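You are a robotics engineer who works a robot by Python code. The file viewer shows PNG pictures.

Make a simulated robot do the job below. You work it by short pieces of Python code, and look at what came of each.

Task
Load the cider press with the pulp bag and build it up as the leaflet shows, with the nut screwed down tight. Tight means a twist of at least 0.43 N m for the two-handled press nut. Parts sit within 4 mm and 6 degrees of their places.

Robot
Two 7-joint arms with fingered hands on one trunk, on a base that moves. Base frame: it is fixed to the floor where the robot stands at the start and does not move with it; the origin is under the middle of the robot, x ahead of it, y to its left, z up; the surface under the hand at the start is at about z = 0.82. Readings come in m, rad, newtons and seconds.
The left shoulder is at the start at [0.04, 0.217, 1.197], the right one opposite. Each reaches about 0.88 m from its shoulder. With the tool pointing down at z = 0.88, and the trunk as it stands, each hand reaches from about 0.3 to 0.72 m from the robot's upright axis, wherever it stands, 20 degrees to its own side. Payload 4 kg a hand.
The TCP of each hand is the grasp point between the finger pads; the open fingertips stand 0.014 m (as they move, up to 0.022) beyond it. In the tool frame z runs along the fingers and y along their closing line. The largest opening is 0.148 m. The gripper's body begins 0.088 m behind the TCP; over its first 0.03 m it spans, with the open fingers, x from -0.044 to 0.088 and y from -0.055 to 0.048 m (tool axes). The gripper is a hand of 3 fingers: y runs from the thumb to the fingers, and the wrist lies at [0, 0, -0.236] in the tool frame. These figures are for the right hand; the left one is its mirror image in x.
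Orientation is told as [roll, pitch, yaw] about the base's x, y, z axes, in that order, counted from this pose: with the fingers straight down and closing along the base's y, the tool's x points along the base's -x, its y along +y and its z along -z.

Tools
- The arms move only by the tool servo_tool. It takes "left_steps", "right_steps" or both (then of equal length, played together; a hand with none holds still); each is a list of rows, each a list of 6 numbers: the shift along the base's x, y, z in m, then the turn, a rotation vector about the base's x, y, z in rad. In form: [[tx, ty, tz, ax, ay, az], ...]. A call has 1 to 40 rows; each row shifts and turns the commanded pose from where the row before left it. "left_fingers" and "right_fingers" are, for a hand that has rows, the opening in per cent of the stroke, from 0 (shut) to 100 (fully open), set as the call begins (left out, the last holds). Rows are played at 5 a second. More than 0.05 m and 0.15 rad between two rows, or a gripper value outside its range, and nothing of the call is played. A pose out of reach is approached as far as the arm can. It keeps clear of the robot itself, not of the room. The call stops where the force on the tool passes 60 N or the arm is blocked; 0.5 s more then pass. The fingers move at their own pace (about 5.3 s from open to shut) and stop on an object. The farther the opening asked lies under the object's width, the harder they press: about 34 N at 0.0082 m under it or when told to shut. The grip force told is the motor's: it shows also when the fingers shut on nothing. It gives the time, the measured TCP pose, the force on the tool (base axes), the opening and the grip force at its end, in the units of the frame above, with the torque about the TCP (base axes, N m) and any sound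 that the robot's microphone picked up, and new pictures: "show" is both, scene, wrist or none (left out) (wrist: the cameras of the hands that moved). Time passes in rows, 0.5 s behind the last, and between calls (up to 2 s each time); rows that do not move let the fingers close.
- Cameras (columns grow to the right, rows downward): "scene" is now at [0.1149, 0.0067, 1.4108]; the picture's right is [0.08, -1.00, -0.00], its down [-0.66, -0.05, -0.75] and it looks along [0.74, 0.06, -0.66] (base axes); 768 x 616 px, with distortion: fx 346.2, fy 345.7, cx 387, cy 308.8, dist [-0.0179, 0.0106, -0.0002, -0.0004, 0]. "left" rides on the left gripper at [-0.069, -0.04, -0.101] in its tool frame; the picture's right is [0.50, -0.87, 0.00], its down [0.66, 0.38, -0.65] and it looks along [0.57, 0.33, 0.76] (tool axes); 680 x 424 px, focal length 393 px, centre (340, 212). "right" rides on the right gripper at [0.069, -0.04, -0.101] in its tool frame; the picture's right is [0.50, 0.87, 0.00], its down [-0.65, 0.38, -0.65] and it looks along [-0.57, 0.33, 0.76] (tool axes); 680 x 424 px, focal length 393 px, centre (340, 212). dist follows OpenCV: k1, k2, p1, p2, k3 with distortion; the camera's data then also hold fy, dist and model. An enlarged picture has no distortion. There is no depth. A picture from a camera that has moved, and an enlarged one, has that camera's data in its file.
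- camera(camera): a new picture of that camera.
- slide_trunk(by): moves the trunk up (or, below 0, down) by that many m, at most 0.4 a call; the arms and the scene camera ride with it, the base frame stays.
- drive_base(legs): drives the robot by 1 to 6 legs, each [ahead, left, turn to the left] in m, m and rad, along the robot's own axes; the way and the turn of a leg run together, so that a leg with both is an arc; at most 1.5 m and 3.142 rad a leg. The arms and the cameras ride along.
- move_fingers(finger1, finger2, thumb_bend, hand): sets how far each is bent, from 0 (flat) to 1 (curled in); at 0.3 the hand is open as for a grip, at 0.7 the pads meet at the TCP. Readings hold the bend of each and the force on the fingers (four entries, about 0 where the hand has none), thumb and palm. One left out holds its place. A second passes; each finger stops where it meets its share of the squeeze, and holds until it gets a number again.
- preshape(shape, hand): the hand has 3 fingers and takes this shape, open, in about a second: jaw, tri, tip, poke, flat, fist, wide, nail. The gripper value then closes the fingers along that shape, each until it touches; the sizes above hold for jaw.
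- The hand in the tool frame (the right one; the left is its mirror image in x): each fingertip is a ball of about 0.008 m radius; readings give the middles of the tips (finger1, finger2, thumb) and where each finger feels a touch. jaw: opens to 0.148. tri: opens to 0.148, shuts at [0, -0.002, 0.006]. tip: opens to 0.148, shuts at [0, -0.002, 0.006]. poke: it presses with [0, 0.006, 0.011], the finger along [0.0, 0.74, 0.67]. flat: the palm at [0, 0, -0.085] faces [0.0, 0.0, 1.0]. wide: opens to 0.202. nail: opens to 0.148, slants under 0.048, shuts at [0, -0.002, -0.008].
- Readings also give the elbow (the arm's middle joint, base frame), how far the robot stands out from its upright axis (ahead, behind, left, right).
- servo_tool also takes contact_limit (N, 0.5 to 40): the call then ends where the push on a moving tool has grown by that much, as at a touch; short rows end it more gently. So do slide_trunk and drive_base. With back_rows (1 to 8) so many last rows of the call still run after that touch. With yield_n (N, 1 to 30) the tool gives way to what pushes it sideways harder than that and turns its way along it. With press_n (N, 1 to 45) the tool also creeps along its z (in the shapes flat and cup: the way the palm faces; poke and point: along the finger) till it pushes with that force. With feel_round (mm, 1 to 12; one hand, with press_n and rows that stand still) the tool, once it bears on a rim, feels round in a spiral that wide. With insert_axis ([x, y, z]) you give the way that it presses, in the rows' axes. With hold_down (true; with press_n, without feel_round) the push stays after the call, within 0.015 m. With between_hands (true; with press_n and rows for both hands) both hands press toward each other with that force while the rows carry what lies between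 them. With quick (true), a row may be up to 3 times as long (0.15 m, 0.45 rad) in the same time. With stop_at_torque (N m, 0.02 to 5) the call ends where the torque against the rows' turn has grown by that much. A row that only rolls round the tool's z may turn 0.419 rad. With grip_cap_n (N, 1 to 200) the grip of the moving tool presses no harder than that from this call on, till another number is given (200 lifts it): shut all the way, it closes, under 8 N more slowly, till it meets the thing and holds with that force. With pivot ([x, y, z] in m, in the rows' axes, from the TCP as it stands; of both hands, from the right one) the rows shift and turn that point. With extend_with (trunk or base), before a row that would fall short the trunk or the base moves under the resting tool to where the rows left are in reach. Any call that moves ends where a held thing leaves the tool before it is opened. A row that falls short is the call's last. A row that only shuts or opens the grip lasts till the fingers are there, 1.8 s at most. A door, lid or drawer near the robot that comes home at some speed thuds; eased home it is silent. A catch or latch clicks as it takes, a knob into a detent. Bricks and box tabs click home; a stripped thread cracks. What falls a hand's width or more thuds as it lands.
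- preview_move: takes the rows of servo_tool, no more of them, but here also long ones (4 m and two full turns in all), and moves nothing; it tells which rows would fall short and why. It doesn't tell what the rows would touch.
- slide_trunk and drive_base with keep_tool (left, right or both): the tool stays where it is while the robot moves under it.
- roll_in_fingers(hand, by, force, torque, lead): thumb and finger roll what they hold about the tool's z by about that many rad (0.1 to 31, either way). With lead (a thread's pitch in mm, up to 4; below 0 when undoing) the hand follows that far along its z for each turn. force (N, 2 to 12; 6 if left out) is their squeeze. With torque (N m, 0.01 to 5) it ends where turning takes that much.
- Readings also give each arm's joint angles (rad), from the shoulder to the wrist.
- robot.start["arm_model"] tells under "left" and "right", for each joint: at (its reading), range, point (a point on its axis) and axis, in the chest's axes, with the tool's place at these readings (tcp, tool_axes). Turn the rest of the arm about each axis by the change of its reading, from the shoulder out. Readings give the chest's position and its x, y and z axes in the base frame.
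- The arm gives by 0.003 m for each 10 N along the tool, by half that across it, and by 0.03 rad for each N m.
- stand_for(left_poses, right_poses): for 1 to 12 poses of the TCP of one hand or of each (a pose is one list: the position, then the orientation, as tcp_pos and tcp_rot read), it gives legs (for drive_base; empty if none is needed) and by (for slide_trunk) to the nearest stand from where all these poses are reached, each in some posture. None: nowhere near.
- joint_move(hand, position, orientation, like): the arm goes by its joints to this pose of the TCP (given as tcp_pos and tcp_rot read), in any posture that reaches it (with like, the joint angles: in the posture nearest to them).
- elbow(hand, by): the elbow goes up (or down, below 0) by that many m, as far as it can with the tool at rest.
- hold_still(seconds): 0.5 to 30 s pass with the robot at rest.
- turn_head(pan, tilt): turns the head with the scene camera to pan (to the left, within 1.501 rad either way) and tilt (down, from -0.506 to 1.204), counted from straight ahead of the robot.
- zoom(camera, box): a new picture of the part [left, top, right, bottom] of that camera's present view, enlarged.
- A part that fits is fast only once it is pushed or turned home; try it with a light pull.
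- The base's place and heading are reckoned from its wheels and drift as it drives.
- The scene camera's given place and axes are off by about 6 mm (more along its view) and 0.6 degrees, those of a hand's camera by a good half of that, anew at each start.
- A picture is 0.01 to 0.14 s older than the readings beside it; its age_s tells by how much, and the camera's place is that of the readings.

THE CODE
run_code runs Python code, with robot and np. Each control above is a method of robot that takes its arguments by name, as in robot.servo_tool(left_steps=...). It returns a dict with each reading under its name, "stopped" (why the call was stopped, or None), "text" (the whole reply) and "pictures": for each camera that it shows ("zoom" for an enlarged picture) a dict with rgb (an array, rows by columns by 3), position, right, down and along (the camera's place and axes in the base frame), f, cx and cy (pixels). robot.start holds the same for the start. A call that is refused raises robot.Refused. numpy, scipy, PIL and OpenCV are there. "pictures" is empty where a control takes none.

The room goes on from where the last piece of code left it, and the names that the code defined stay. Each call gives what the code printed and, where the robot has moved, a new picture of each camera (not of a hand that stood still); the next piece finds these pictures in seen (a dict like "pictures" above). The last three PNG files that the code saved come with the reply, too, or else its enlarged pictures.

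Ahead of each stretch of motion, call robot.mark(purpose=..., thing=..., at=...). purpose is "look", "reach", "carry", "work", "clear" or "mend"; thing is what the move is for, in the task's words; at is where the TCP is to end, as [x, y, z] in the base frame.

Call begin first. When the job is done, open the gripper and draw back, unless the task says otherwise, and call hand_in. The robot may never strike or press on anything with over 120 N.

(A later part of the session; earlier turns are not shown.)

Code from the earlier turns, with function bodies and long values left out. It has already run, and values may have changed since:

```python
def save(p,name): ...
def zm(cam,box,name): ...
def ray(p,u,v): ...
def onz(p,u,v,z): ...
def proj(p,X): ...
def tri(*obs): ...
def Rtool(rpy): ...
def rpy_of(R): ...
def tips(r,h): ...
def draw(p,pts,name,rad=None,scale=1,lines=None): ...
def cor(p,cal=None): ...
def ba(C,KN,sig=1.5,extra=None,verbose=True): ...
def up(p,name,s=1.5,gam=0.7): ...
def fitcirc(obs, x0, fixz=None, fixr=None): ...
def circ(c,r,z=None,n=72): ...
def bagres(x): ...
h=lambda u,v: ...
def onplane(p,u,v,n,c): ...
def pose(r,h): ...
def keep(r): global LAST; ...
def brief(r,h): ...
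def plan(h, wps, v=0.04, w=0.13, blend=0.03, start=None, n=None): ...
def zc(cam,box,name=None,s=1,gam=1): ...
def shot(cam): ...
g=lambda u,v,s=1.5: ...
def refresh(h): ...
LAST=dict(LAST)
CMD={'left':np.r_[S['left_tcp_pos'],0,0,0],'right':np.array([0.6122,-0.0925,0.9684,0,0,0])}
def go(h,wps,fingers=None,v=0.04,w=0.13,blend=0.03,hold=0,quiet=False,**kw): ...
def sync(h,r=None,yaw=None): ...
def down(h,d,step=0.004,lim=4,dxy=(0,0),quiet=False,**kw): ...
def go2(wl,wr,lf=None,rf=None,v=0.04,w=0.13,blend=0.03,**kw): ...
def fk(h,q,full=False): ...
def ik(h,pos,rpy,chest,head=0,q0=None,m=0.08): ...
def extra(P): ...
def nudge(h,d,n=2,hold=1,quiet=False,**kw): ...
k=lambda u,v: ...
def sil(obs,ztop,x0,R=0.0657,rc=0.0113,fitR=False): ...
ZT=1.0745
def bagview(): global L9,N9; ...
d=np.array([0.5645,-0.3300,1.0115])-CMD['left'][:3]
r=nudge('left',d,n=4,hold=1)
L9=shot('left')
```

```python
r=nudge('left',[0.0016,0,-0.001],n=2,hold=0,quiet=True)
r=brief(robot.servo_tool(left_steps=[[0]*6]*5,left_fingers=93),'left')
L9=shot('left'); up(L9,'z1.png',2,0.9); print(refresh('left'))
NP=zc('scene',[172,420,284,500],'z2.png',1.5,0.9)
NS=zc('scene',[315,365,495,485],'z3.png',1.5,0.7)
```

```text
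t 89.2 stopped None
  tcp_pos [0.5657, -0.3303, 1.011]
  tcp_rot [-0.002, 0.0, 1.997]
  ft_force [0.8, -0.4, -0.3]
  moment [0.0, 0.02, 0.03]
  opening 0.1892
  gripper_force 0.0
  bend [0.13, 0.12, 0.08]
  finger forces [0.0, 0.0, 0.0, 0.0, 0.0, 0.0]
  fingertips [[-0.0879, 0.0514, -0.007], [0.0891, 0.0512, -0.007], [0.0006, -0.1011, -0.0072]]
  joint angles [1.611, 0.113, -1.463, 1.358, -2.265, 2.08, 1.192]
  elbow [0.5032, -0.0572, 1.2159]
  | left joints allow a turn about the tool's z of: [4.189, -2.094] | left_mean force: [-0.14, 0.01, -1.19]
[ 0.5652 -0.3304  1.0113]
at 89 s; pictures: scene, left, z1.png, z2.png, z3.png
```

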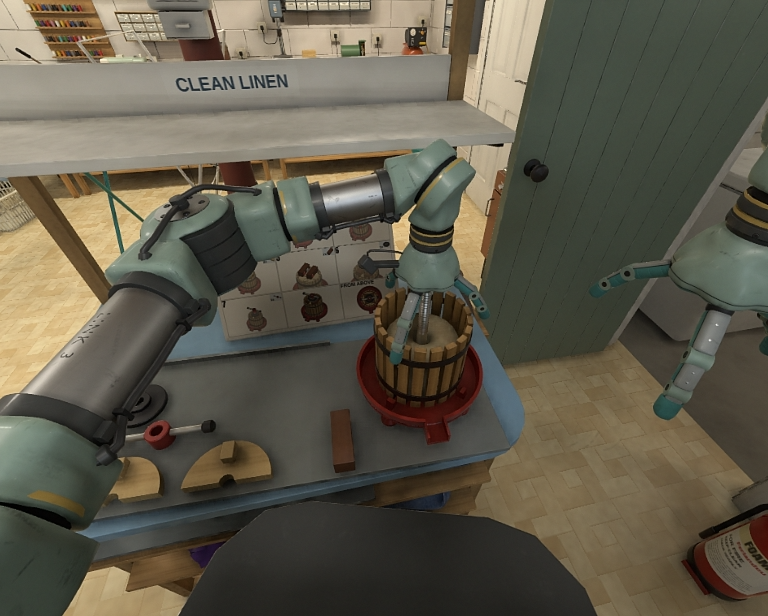

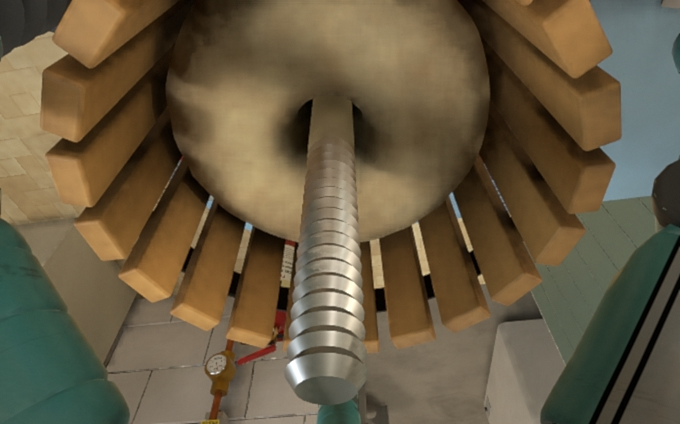

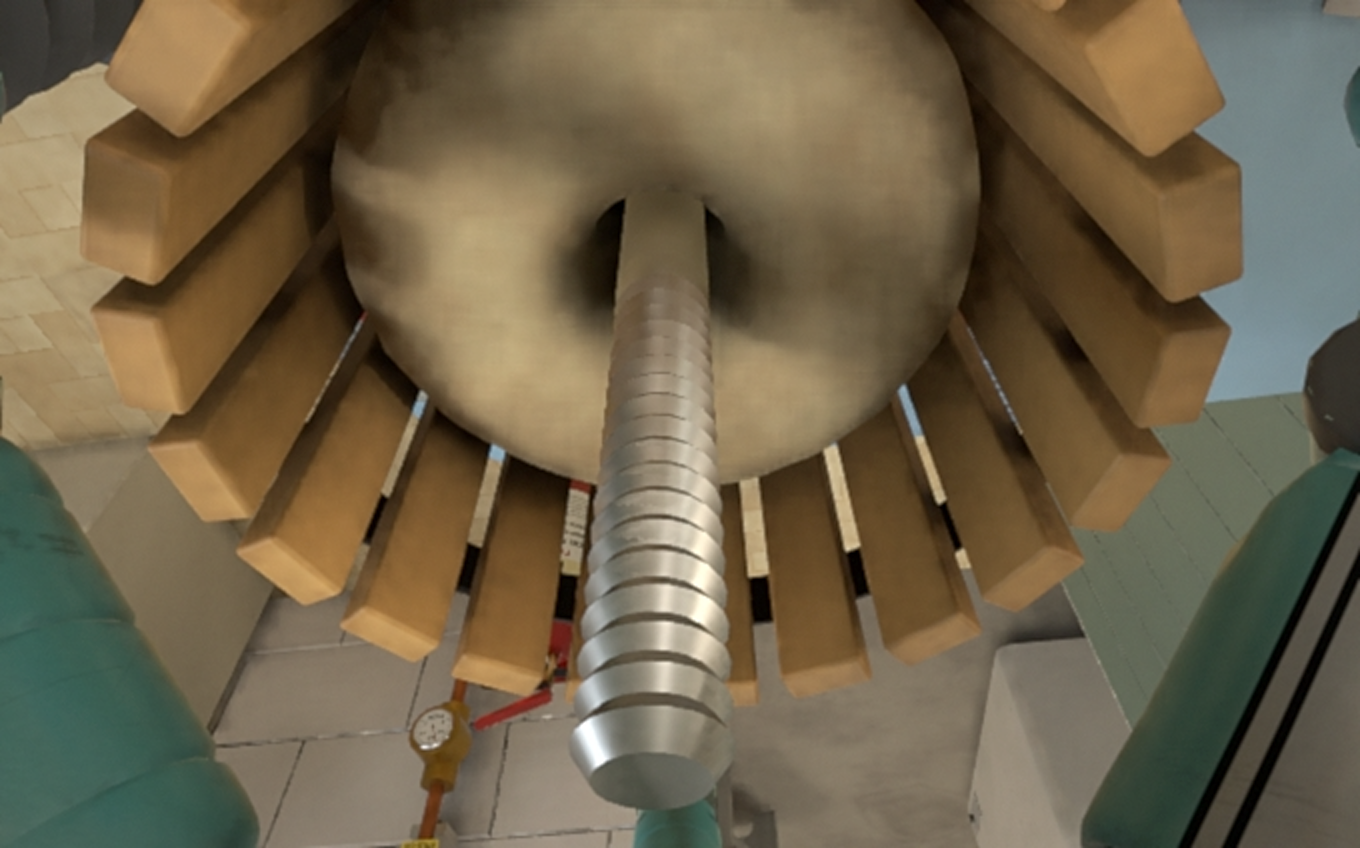

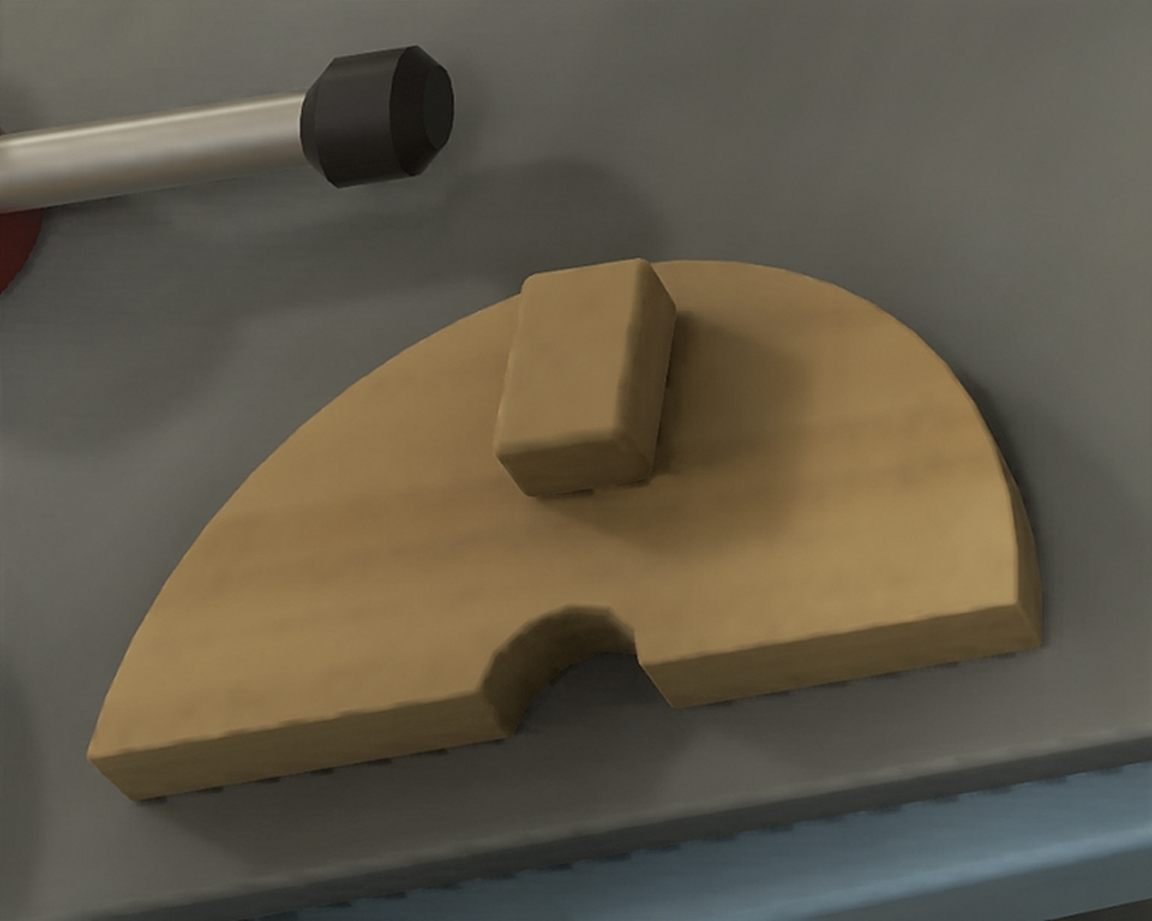

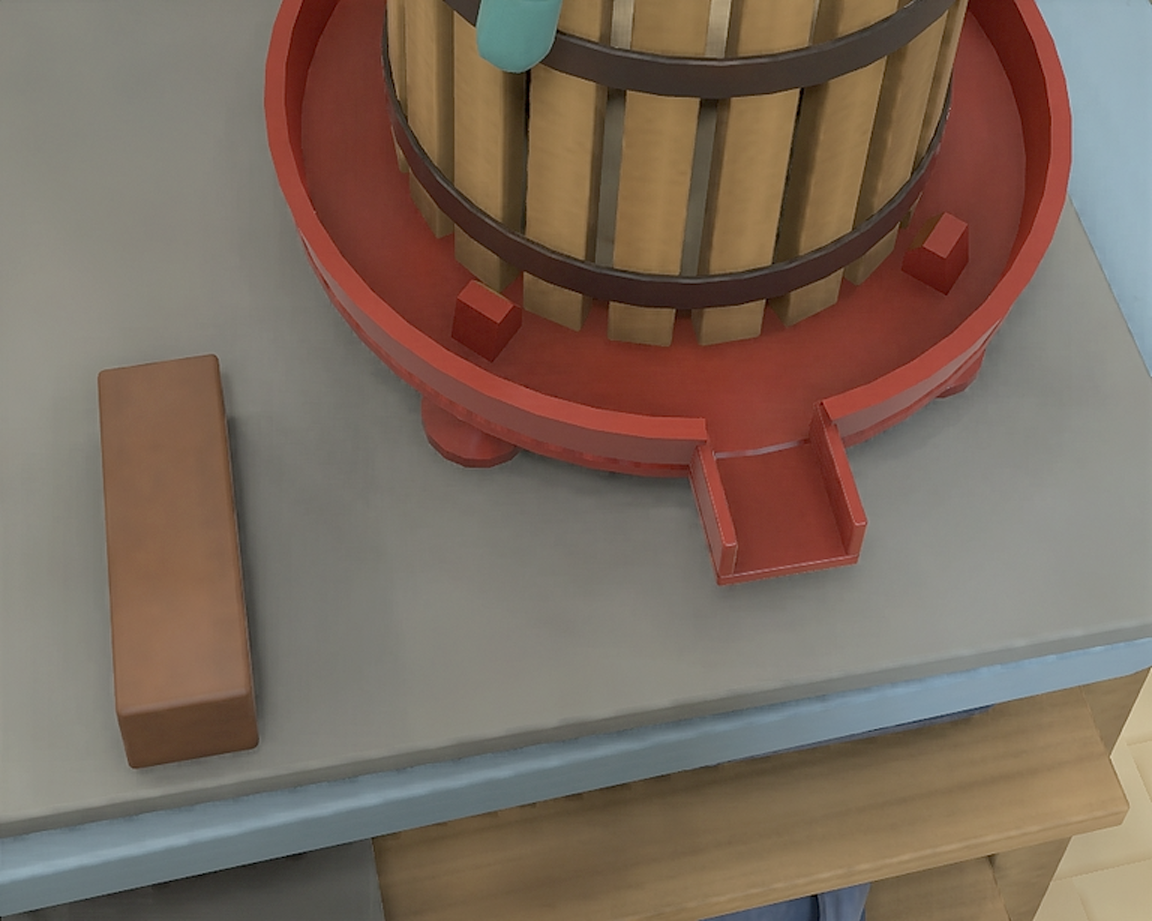

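```python
stL=[h(*a) for a in [(125,222),(140,365),(200,485),(290,572),(391,638),(498,674),(828,677),(934,637),(1032,577),(1121,487),(1182,372),(1202,236)]]
print('basket',fitcirc([(L9,stL)],[.557,-.33,1.021,.0765],fixr=.0765))
bo=[h(*a) for a in [(362,40),(335,130),(334,210),(352,285),(385,352),(430,402),(500,448),(585,481),(745,479),(830,446),(903,386),(955,310),(978,220),(974,120),(940,30)]]
print('bag',sil([(L9,bo)],0.9755,[.56,-.33],fitR=True))
print('spindle',onz(cor(L9),*h(650,780),1.0745),fitcirc([(L9,[h(*a) for a in [(569,742),(592,714),(650,701),(710,715),(733,745)]])],[.56,-.33,1.07,.009],fixr=.009))
a=onz(cor(NP),*g(88,757),.8489); b=onz(cor(NP),*g(1017,603),.8489); print('plate',a,b,(a+b)/2,np.degrees(np.arctan2(b[0]-a[0],a[1]-b[1])))
for uv in [(494,450),(617,431),(524,277),(642,258)]: print(onz(cor(NP),*g(*uv),.8665))
a=onz(cor(NS),*g(719,585),.864); b=onz(cor(NS),*g(857,562),.864); print('spout',a,b,np.degrees(np.arctan2(b[0]-a[0],a[1]-b[1])),np.degrees(np.arctan2(*(np.array([.561,-.3322])-(a+b)[:2]/2)[::-1])))
a=onz(cor(NS),*g(485,302),.886); b=onz(cor(NS),*g(944,236),.886); print('lugs',a,b,np.degrees(np.arctan2(b[0]-a[0],a[1]-b[1])))
bR=np.array([onz(cor(NS),*g(*uv),.8646) for uv in [(98,372),(217,353),(250,694),(118,714)]]); print(bR,bR.mean(0))
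```

```text
basket (array([ 0.5636, -0.3291,  1.0223,  0.0765]), np.float64(0.00041257823428916053))
bag (array([ 0.5617, -0.329 ,  0.066 ]), np.float64(0.0002654987197652972))
spindle [ 0.5627 -0.3331  1.0745] (array([ 0.5629, -0.3319,  1.0712,  0.009 ]), np.float64(6.467780064905562e-05))
plate [0.4073 0.0783 0.8489] [ 0.411  -0.0593  0.8489] [0.4091 0.0095 0.8489] 1.526130827817684
[0.4385 0.0197 0.8665]
[0.4389 0.0012 0.8665]
[0.4672 0.021  0.8665]
[0.4678 0.0026 0.8665]
spout [ 0.4174 -0.3161  0.864 ] [ 0.4184 -0.3532  0.864 ] 1.65287520963508 0.9744463083416471
lugs [ 0.4954 -0.266   0.886 ] [ 0.4985 -0.3981  0.886 ] 1.3331338714339058
[[ 0.5018 -0.1574  0.8646]
 [ 0.5032 -0.1908  0.8646]
 [ 0.4058 -0.1935  0.8646]
 [ 0.4054 -0.1606  0.8646]] [ 0.4541 -0.1756  0.8646]
at 89 s; pictures: none, as the robot has not moved
```

```python
AX=np.array([0.562,-0.3305]); YP=np.radians(1.4); ZBAG=0.9755; ZR=1.0215
sync('left')
robot.mark(purpose='clear',thing='basket',at=[0.565,-0.33,1.11])
r=go('left',[[0.565,-0.330,1.112,2.0]],blend=0.015,quiet=True)
robot.mark(purpose='reach',thing='first half plate',at=[0.4556,0.0112,0.865])
keep(robot.preshape(shape='jaw',hand='left'))
r=go('left',[[0.49,-0.15,1.11,1.8],[0.4556,0.0112,0.98,1.597],[0.4556,0.0112,0.895,1.597]],fingers=30,v=0.035,blend=0.03)
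LP1=shot('left'); up(LP1,'z1.png',2,1); print(refresh('left'))
```

```text
t 96.5 stopped None
  tcp_pos [0.453, 0.0114, 0.8958]
  tcp_rot [0.003, -0.003, 1.602]
  ft_force [-0.5, -0.3, -0.9]
  moment [-0.01, -0.01, 0.0]
  opening 0.0447
  gripper_force 0.0
  bend [0.58, 0.59, 0.58]
  finger forces [0.1, 0.0, 0.0, 0.0, 0.0, 0.0]
  fingertips [[-0.0257, 0.0153, 0.0054], [0.025, 0.0149, 0.0049], [0.0002, -0.0304, 0.0063]]
  joint angles [1.323, 1.126, -1.525, 2.349, -2.353, 1.838, 0.899]
  elbow [0.3884, 0.2836, 1.1571]
  | left joints allow a turn about the tool's z of: [4.189, -2.618]
  cmd [0.4556 0.0112 0.895  0.     0.     1.597 ]
[0.4539 0.013  0.8947]
at 96 s; pictures: scene, left, z1.png
```

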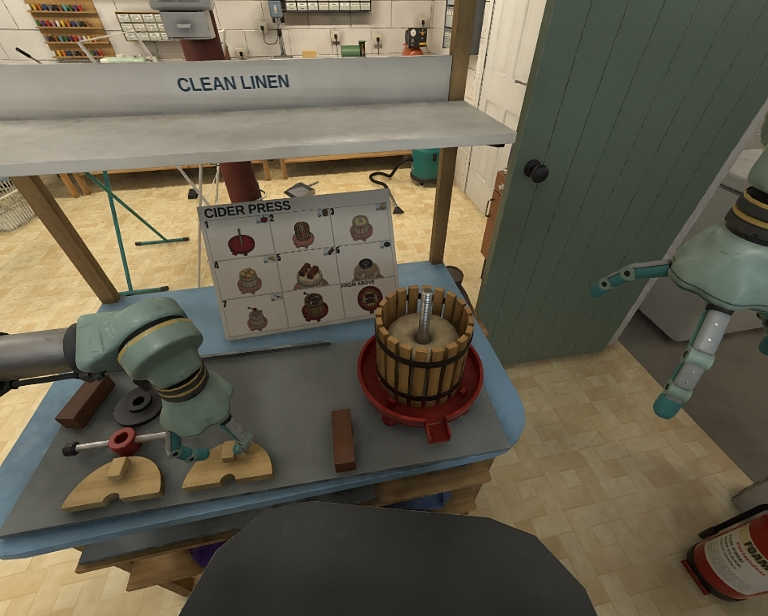

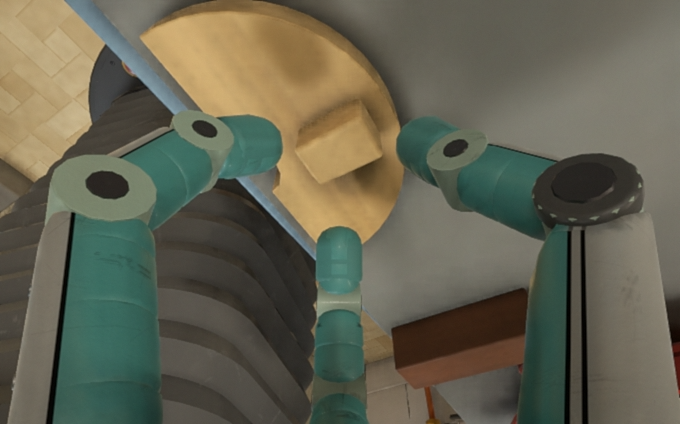

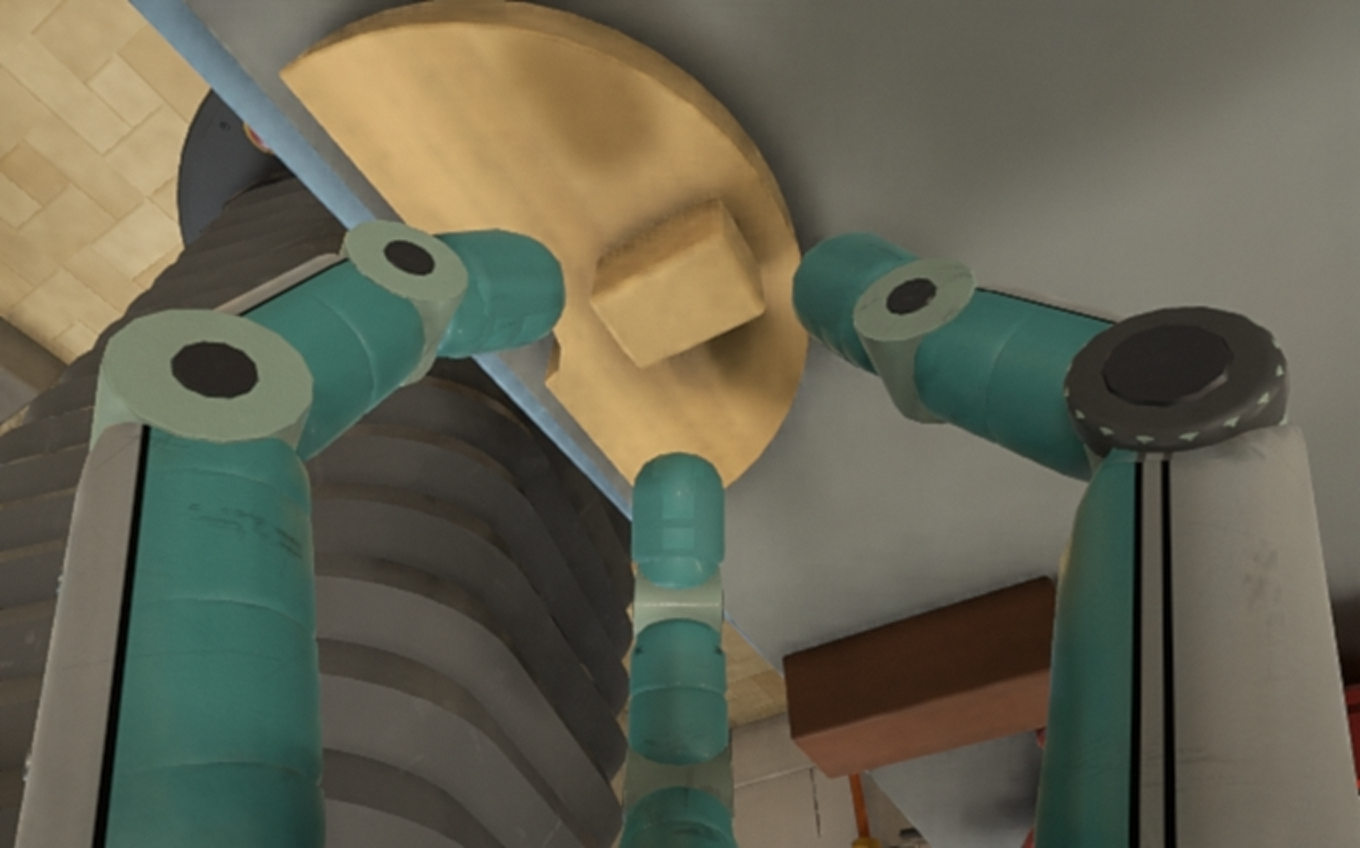

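```python
print(LAST['text'])
NN=zc('scene',[40,360,240,520],'z1.png',1.5,0.9)
c=cor(LP1)
for uv,z in [((591,301),.8665),((640,367),.8665),((766,310),.8665),((722,229),.8665),((280,72),.8489),((546,381),.8489)]: print(onz(c,*h(*uv),z))
```

```text
t: 96.5
left_tcp_pos: [0.453, 0.0114, 0.8958]
left_tcp_rot: [0.003, -0.003, 1.602]
left_ft_force: [-0.5, -0.3, -0.9]
left_moment: [-0.01, -0.01, 0.0]
left_opening: 0.0447
left_gripper_force: 0.0
left_shape: jaw
left_bend: [0.58, 0.59, 0.58]
left_finger forces: [0.1, 0.0, 0.0, 0.0, 0.0, 0.0]
left_fingertips: [[-0.0257, 0.0153, 0.0054], [0.025, 0.0149, 0.0049], [0.0002, -0.0304, 0.0063]]
left_joint angles: [1.323, 1.126, -1.525, 2.349, -2.353, 1.838, 0.899]
left_elbow: [0.3884, 0.2836, 1.1571]
right_tcp_pos: [0.3706, -0.5651, 1.1205]
right_tcp_rot: [-0.001, -0.003, -0.221]
right_ft_force: [-0.4, 0.6, -0.2]
right_moment: [0.0, -0.01, 0.04]
right_opening: 0.1869
right_gripper_force: 0.0
right_shape: wide
right_bend: [0.14, 0.13, 0.08]
right_finger forces: [0.0, 0.0, 0.0, 0.1, 0.1, 0.1]
right_fingertips: [[0.0871, 0.0518, -0.0068], [-0.0887, 0.0505, -0.0062], [0.0005, -0.1011, -0.0087]]
right_joint angles: [1.915, 1.047, -1.454, 2.066, -2.084, 2.339, 1.78]
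right_elbow: [0.1694, -0.7457, 1.2739]
left joints allow a turn about the tool's z of: [4.189, -2.618]
trunk travel left (down, up): [-0.369, 0.136]
robot x, y, heading: [0.0562, -0.188, -0.219]
stands out: [0.49, 0.276, 0.596, 0.587]
chest position: [0.0605, -0.1876, 1.198]
chest axes: [[0.9754, -0.2206, -0.0035], [0.2206, 0.9754, 0.0], [0.0035, -0.0008, 1.0]]
head pan, tilt: [0.08, 0.723]
[0.4396 0.0209 0.8665]
[0.44   0.0027 0.8665]
[0.4686 0.0031 0.8665]
[0.4686 0.0226 0.8665]
[0.4085 0.0793 0.8489]
[ 0.411  -0.0013  0.8489]
at 96 s; pictures: z1.png
```

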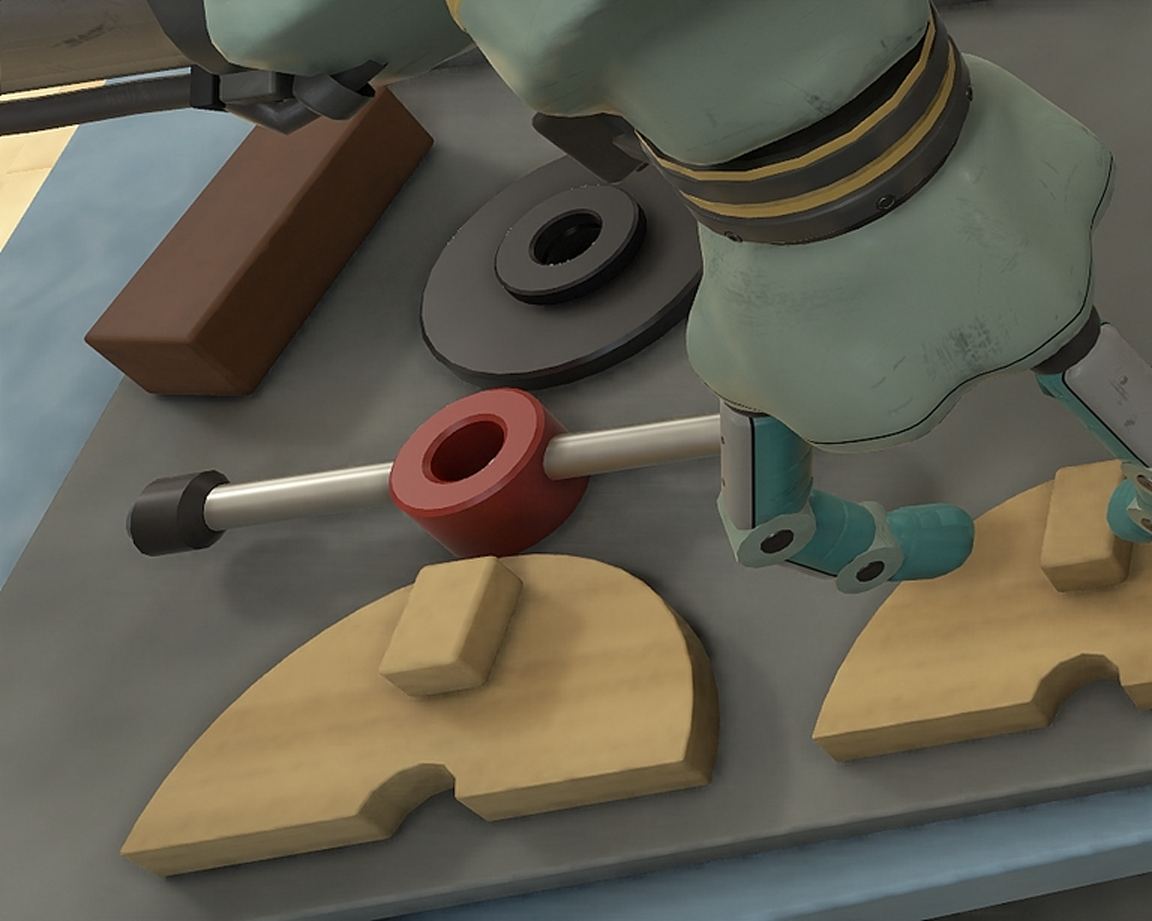

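```python
r=go('left',[[0.4568,0.0112,0.865,1.597]],v=0.012,blend=0.005)
r=brief(robot.servo_tool(left_steps=[[0]*6]*5,left_fingers=8,grip_cap_n=14),'left')
LP2=shot('left'); up(LP2,'z1.png',2,1); print(refresh('left'))
```

```text
t 97.7 stopped None
  tcp_pos [0.4549, 0.0105, 0.8667]
  tcp_rot [0.005, -0.003, 1.602]
  ft_force [0.4, -0.1, 0.2]
  moment [-0.03, 0.0, 0.02]
  opening 0.0447
  gripper_force 0.1
  bend [0.58, 0.59, 0.58]
  finger forces [0.0, 0.0, 0.0, 0.0, 0.0, 0.1]
  fingertips [[-0.0257, 0.0153, 0.0054], [0.025, 0.0149, 0.0049], [0.0002, -0.0304, 0.0063]]
  joint angles [1.251, 1.112, -1.55, 2.313, -2.405, 1.777, 0.916]
  elbow [0.3873, 0.2842, 1.144]
  | left joints allow a turn about the tool's z of: [4.363, -2.618]
  cmd [0.4568 0.0112 0.865  0.     0.     1.597 ]
t 99.7 stopped None
  tcp_pos [0.455, 0.0105, 0.8663]
  tcp_rot [0.003, -0.003, 1.602]
  ft_force [-0.5, -0.4, -0.1]
  moment [0.0, -0.01, -0.02]
  opening 0.0242
  gripper_force 9.5
  bend [0.66, 0.65, 0.64]
  finger forces [6.8, 6.8, 0.0, 0.0, 4.6, 0.0]
  fingertips [[-0.0151, 0.0079, 0.005], [0.0156, 0.0081, 0.0044], [-0.0006, -0.0159, 0.0043]]
  joint angles [1.25, 1.112, -1.55, 2.313, -2.407, 1.775, 0.916]
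  elbow [0.3873, 0.2842, 1.144]
  | left joints allow a turn about the tool's z of: [4.363, -2.618] | left_mean force: [0.18, -0.02, -0.25] | left_touch: [[-0.0095, 0.007, 0.0048], [0.0107, 0.008, 0.0039], [0.0004, -0.0103, 0.0043]]
[0.4562 0.0121 0.8653]
at 100 s; pictures: scene, left, z1.png
```

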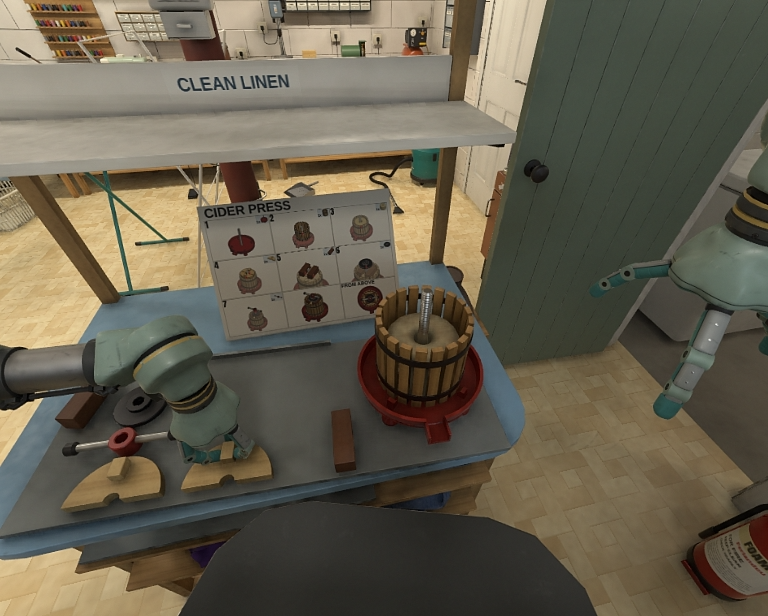

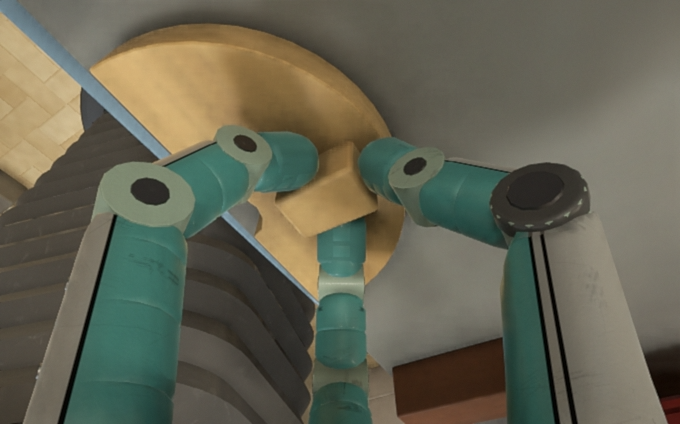

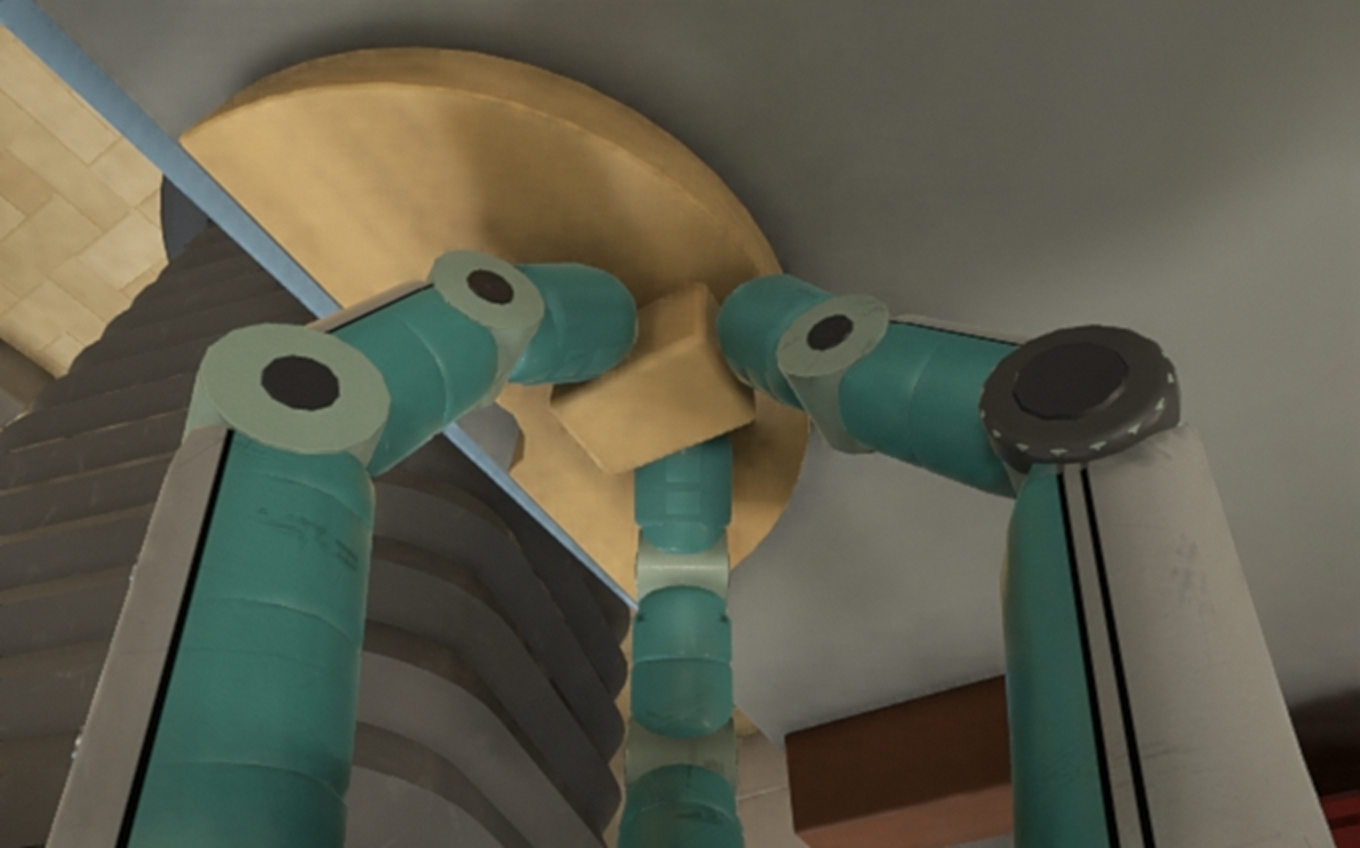

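```python
robot.mark(purpose='carry',thing='first half plate',at=[0.513,-0.3317,1.008])
yn=YP-np.pi/2
r=go('left',[[0.4568,0.0112,0.92,1.597],[0.455,-0.08,1.05,0.3],[0.475,-0.24,1.085,yn],[0.495,-0.3317,1.08,yn],[0.511,-0.3317,1.062,yn]],fingers=3,v=0.03,w=0.145,blend=0.015,hold=1,grip_cap_n=14)
LP3=shot('left'); up(LP3,'z1.png',2,1); print(refresh('left'))
N9=zc('scene',[360,255,500,385],'z2.png',1.5,0.9)
```

```text
t 107.1 stopped None
  tcp_pos [0.5101, -0.3322, 1.0631]
  tcp_rot [0.001, -0.002, -1.538]
  ft_force [-0.3, 0.0, -2.3]
  moment [-0.01, 0.01, 0.0]
  opening 0.0248
  gripper_force 14.0
  bend [0.66, 0.66, 0.64]
  finger forces [13.6, 13.6, 0.1, 0.1, 3.8, 0.0]
  fingertips [[-0.0153, 0.0091, 0.004], [0.015, 0.0083, 0.0039], [-0.0002, -0.0149, 0.0048]]
  joint angles [1.888, 0.12, -1.691, 1.531, -1.826, 1.815, -2.072]
  elbow [0.4912, -0.05, 1.3098]
  | left joints allow a turn about the tool's z of: [0.873, -5.585] | left_touch: [[-0.0098, 0.0088, 0.0045], [0.0101, 0.0095, 0.0035], [-0.0003, -0.0088, 0.0037]]
  cmd [ 0.511  -0.3317  1.062   0.      0.     -1.5464]
[ 0.5117 -0.3306  1.0622]
at 107 s; pictures: scene, left, z1.png, z2.png
```

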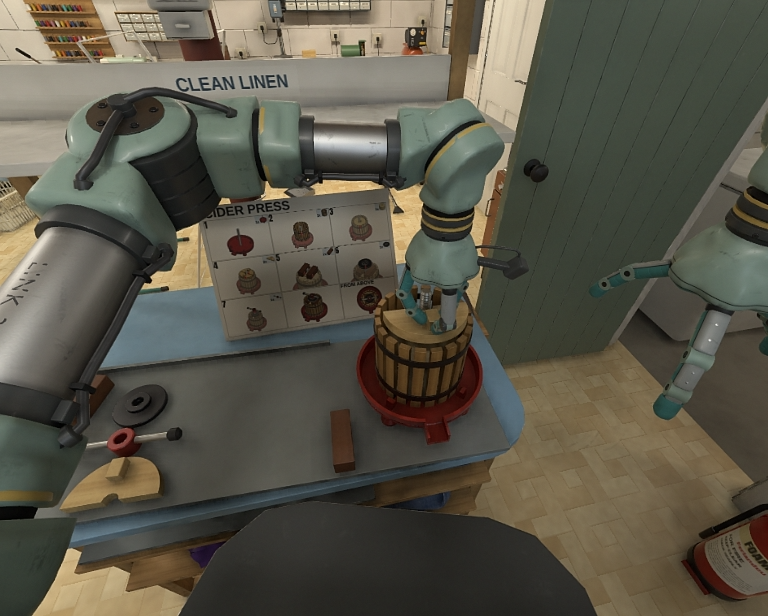

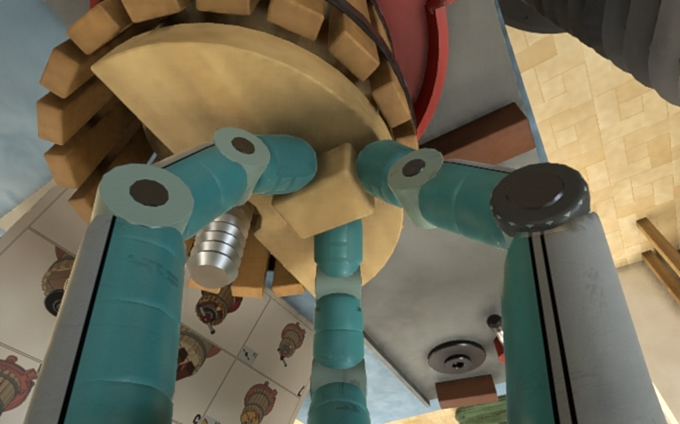

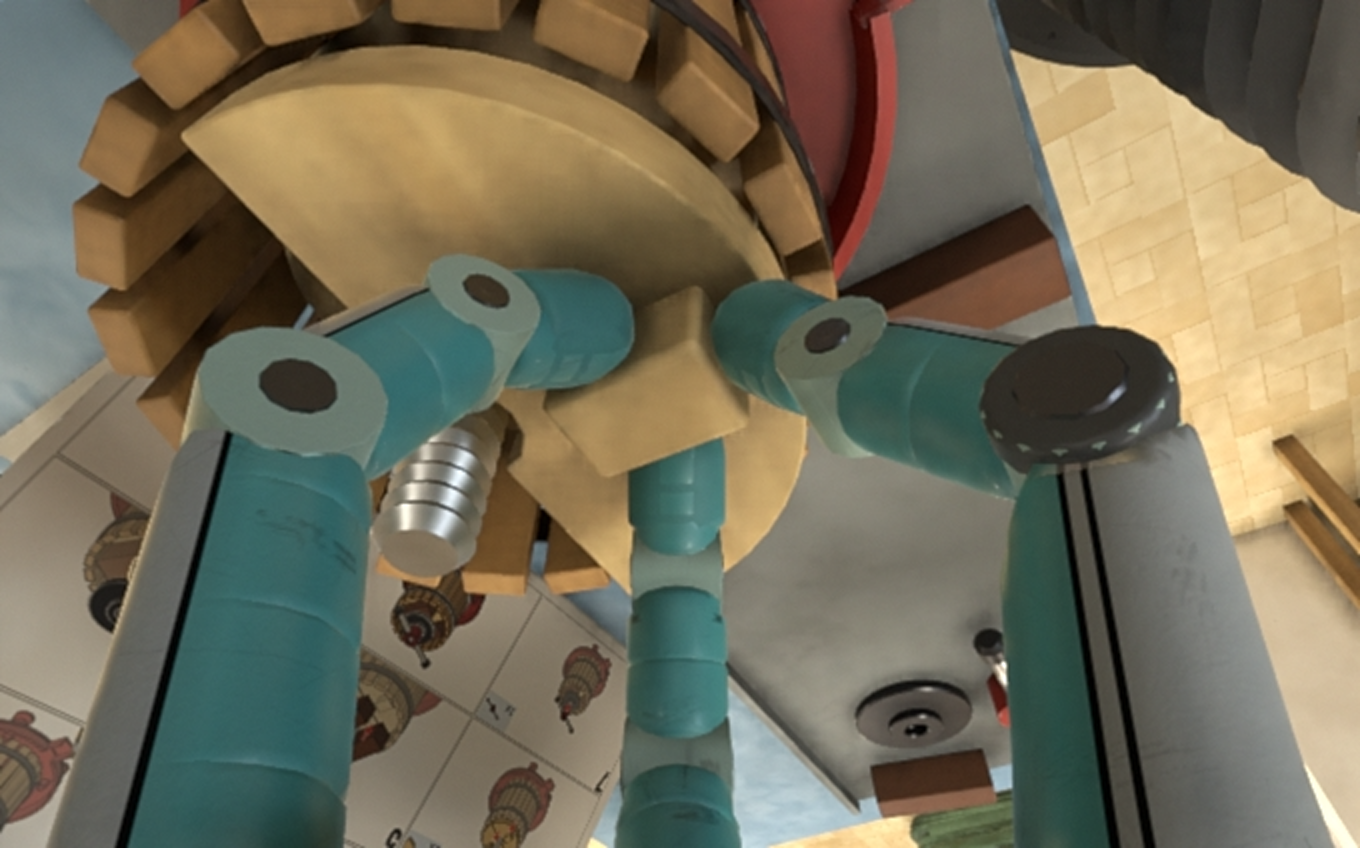

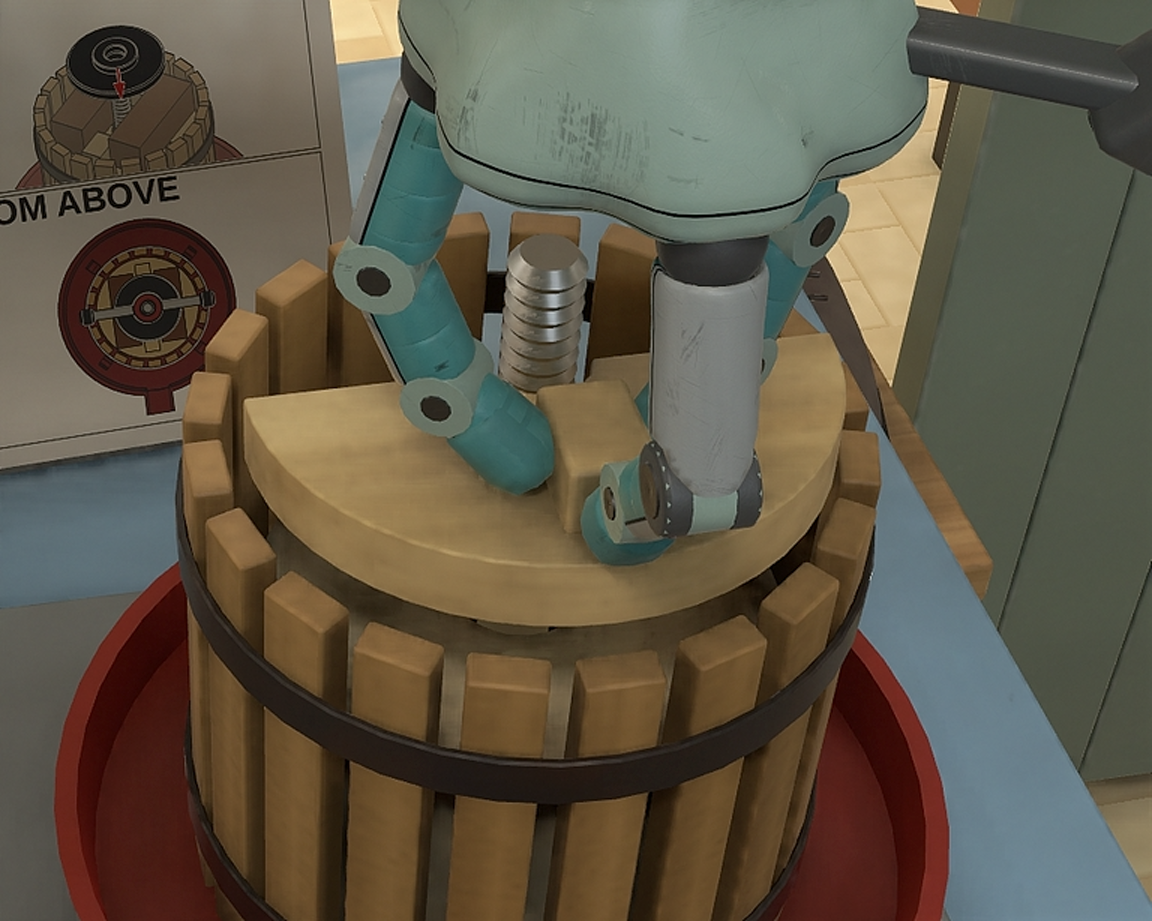

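```python
X,e=tri((cor(N9),*g(829,334)),(cor(LP3),*h(183,135))); print('corner',X,e)
zt=1.046
a=onz(cor(N9),*g(245,398),zt); b=onz(cor(N9),*g(829,334),zt); print(a,b,(a+b)/2,np.linalg.norm(a-b),np.degrees(np.arctan2(b[0]-a[0],a[1]-b[1])))
print('arc S',fitcirc([(N9,[g(*q) for q in [(245,398),(275,468),(340,521),(430,555),(520,565),(790,490),(836,425),(845,380),(829,334)]])],[.56,-.33,zt,.0684],fixr=.0686))
print('arc L',fitcirc([(LP3,[h(*q) for q in [(183,135),(240,102),(310,85),(390,81),(480,95),(580,135),(670,190),(735,250),(805,440),(785,510),(728,567)]])],[.56,-.33,zt,.0684],fixr=.0686))
print('spindle',tri((cor(N9),*g(549,253)),(cor(LP3),*h(421,553))),onz(cor(N9),*g(549,253),ZT),onz(cor(LP3),*h(421,553),ZT))
print('basket L',fitcirc([(LP3,[h(*q) for q in [(105,248),(124,145),(181,60),(590,45),(707,108)]])],[.56,-.33,ZR,.0765],fixr=.0765,fixz=ZR))
```

```text
corner [ 0.5604 -0.3984  1.0445] [0.0002 0.0002]
[ 0.5561 -0.2621  1.046 ] [ 0.5586 -0.3978  1.046 ] [ 0.5573 -0.3299  1.046 ] 0.13569872073740796 1.058008631577518
arc S (array([ 0.5595, -0.3284,  1.0489,  0.0686]), np.float64(0.0010551860723884698))
arc L (array([ 0.5608, -0.3305,  1.0483,  0.0686]), np.float64(0.0006390347973157746))
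spindle (array([ 0.5611, -0.3303,  1.0762]), array([0.0002, 0.0002])) [ 0.5627 -0.3308  1.0745] [ 0.5631 -0.3288  1.0745]
basket L (array([ 0.5632, -0.3295,  1.0215,  0.0765]), np.float64(0.0007677575212306886))
at 107 s; pictures: none, as the robot has not moved
```

```python
r=down('left',0.023,step=0.004,lim=3,dxy=(0.0018,0.0003))
if not r['stopped']:
    r=brief(robot.move_fingers(thumb_bend=0.38,hand='left'),'left')
LP4=shot('left'); up(LP4,'z1.png',2,1); print(refresh('left'))
N9=zc('scene',[360,255,500,385],'z2.png',1.5,0.9)
```

```text
t 109.0 stopped None
  tcp_pos [0.5143, -0.331, 1.0396]
  tcp_rot [0.001, -0.002, -1.538]
  ft_force [-0.5, 0.3, -0.7]
  moment [0.02, 0.03, 0.01]
  opening 0.0235
  gripper_force 14.1
  bend [0.66, 0.66, 0.65]
  finger forces [13.7, 13.5, 0.0, 0.0, 3.7, 0.1]
  fingertips [[-0.0153, 0.0091, 0.004], [0.015, 0.0083, 0.0039], [-0.0002, -0.0149, 0.0048]]
  joint angles [1.848, 0.122, -1.709, 1.543, -1.848, 1.778, -2.049]
  elbow [0.4911, -0.0508, 1.2948]
  | left joints allow a turn about the tool's z of: [0.873, -5.585] | left_touch: [[-0.0099, 0.0092, 0.0043], [0.0099, 0.0091, 0.0042], [0.0008, -0.0081, 0.0043]]
t 110.1 stopped None
  tcp_pos [0.5142, -0.3313, 1.0397]
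  tcp_rot [0.001, -0.002, -1.538]
  ft_force [0.1, 0.7, -1.3]
  moment [0.01, 0.01, 0.0]
  opening 0.0454
  gripper_force 7.6
  bend [0.65, 0.65, 0.52]
  finger forces [7.4, 7.5, 0.1, 0.0, 0.0, 0.1]
  fingertips [[-0.0149, 0.0074, 0.0039], [0.0159, 0.0092, 0.0035], [-0.0001, -0.0503, 0.0089]]
  joint angles [1.848, 0.122, -1.709, 1.543, -1.847, 1.778, -2.049]
  elbow [0.4911, -0.0508, 1.2948]
  | left_mean force: [-0.18, 0.03, -0.95] | left_touch: [[-0.01, 0.0074, 0.0043], [0.0107, 0.0083, 0.003], -]
[ 0.5138 -0.332   1.0384]
at 110 s; pictures: scene, left, z1.png, z2.png
```

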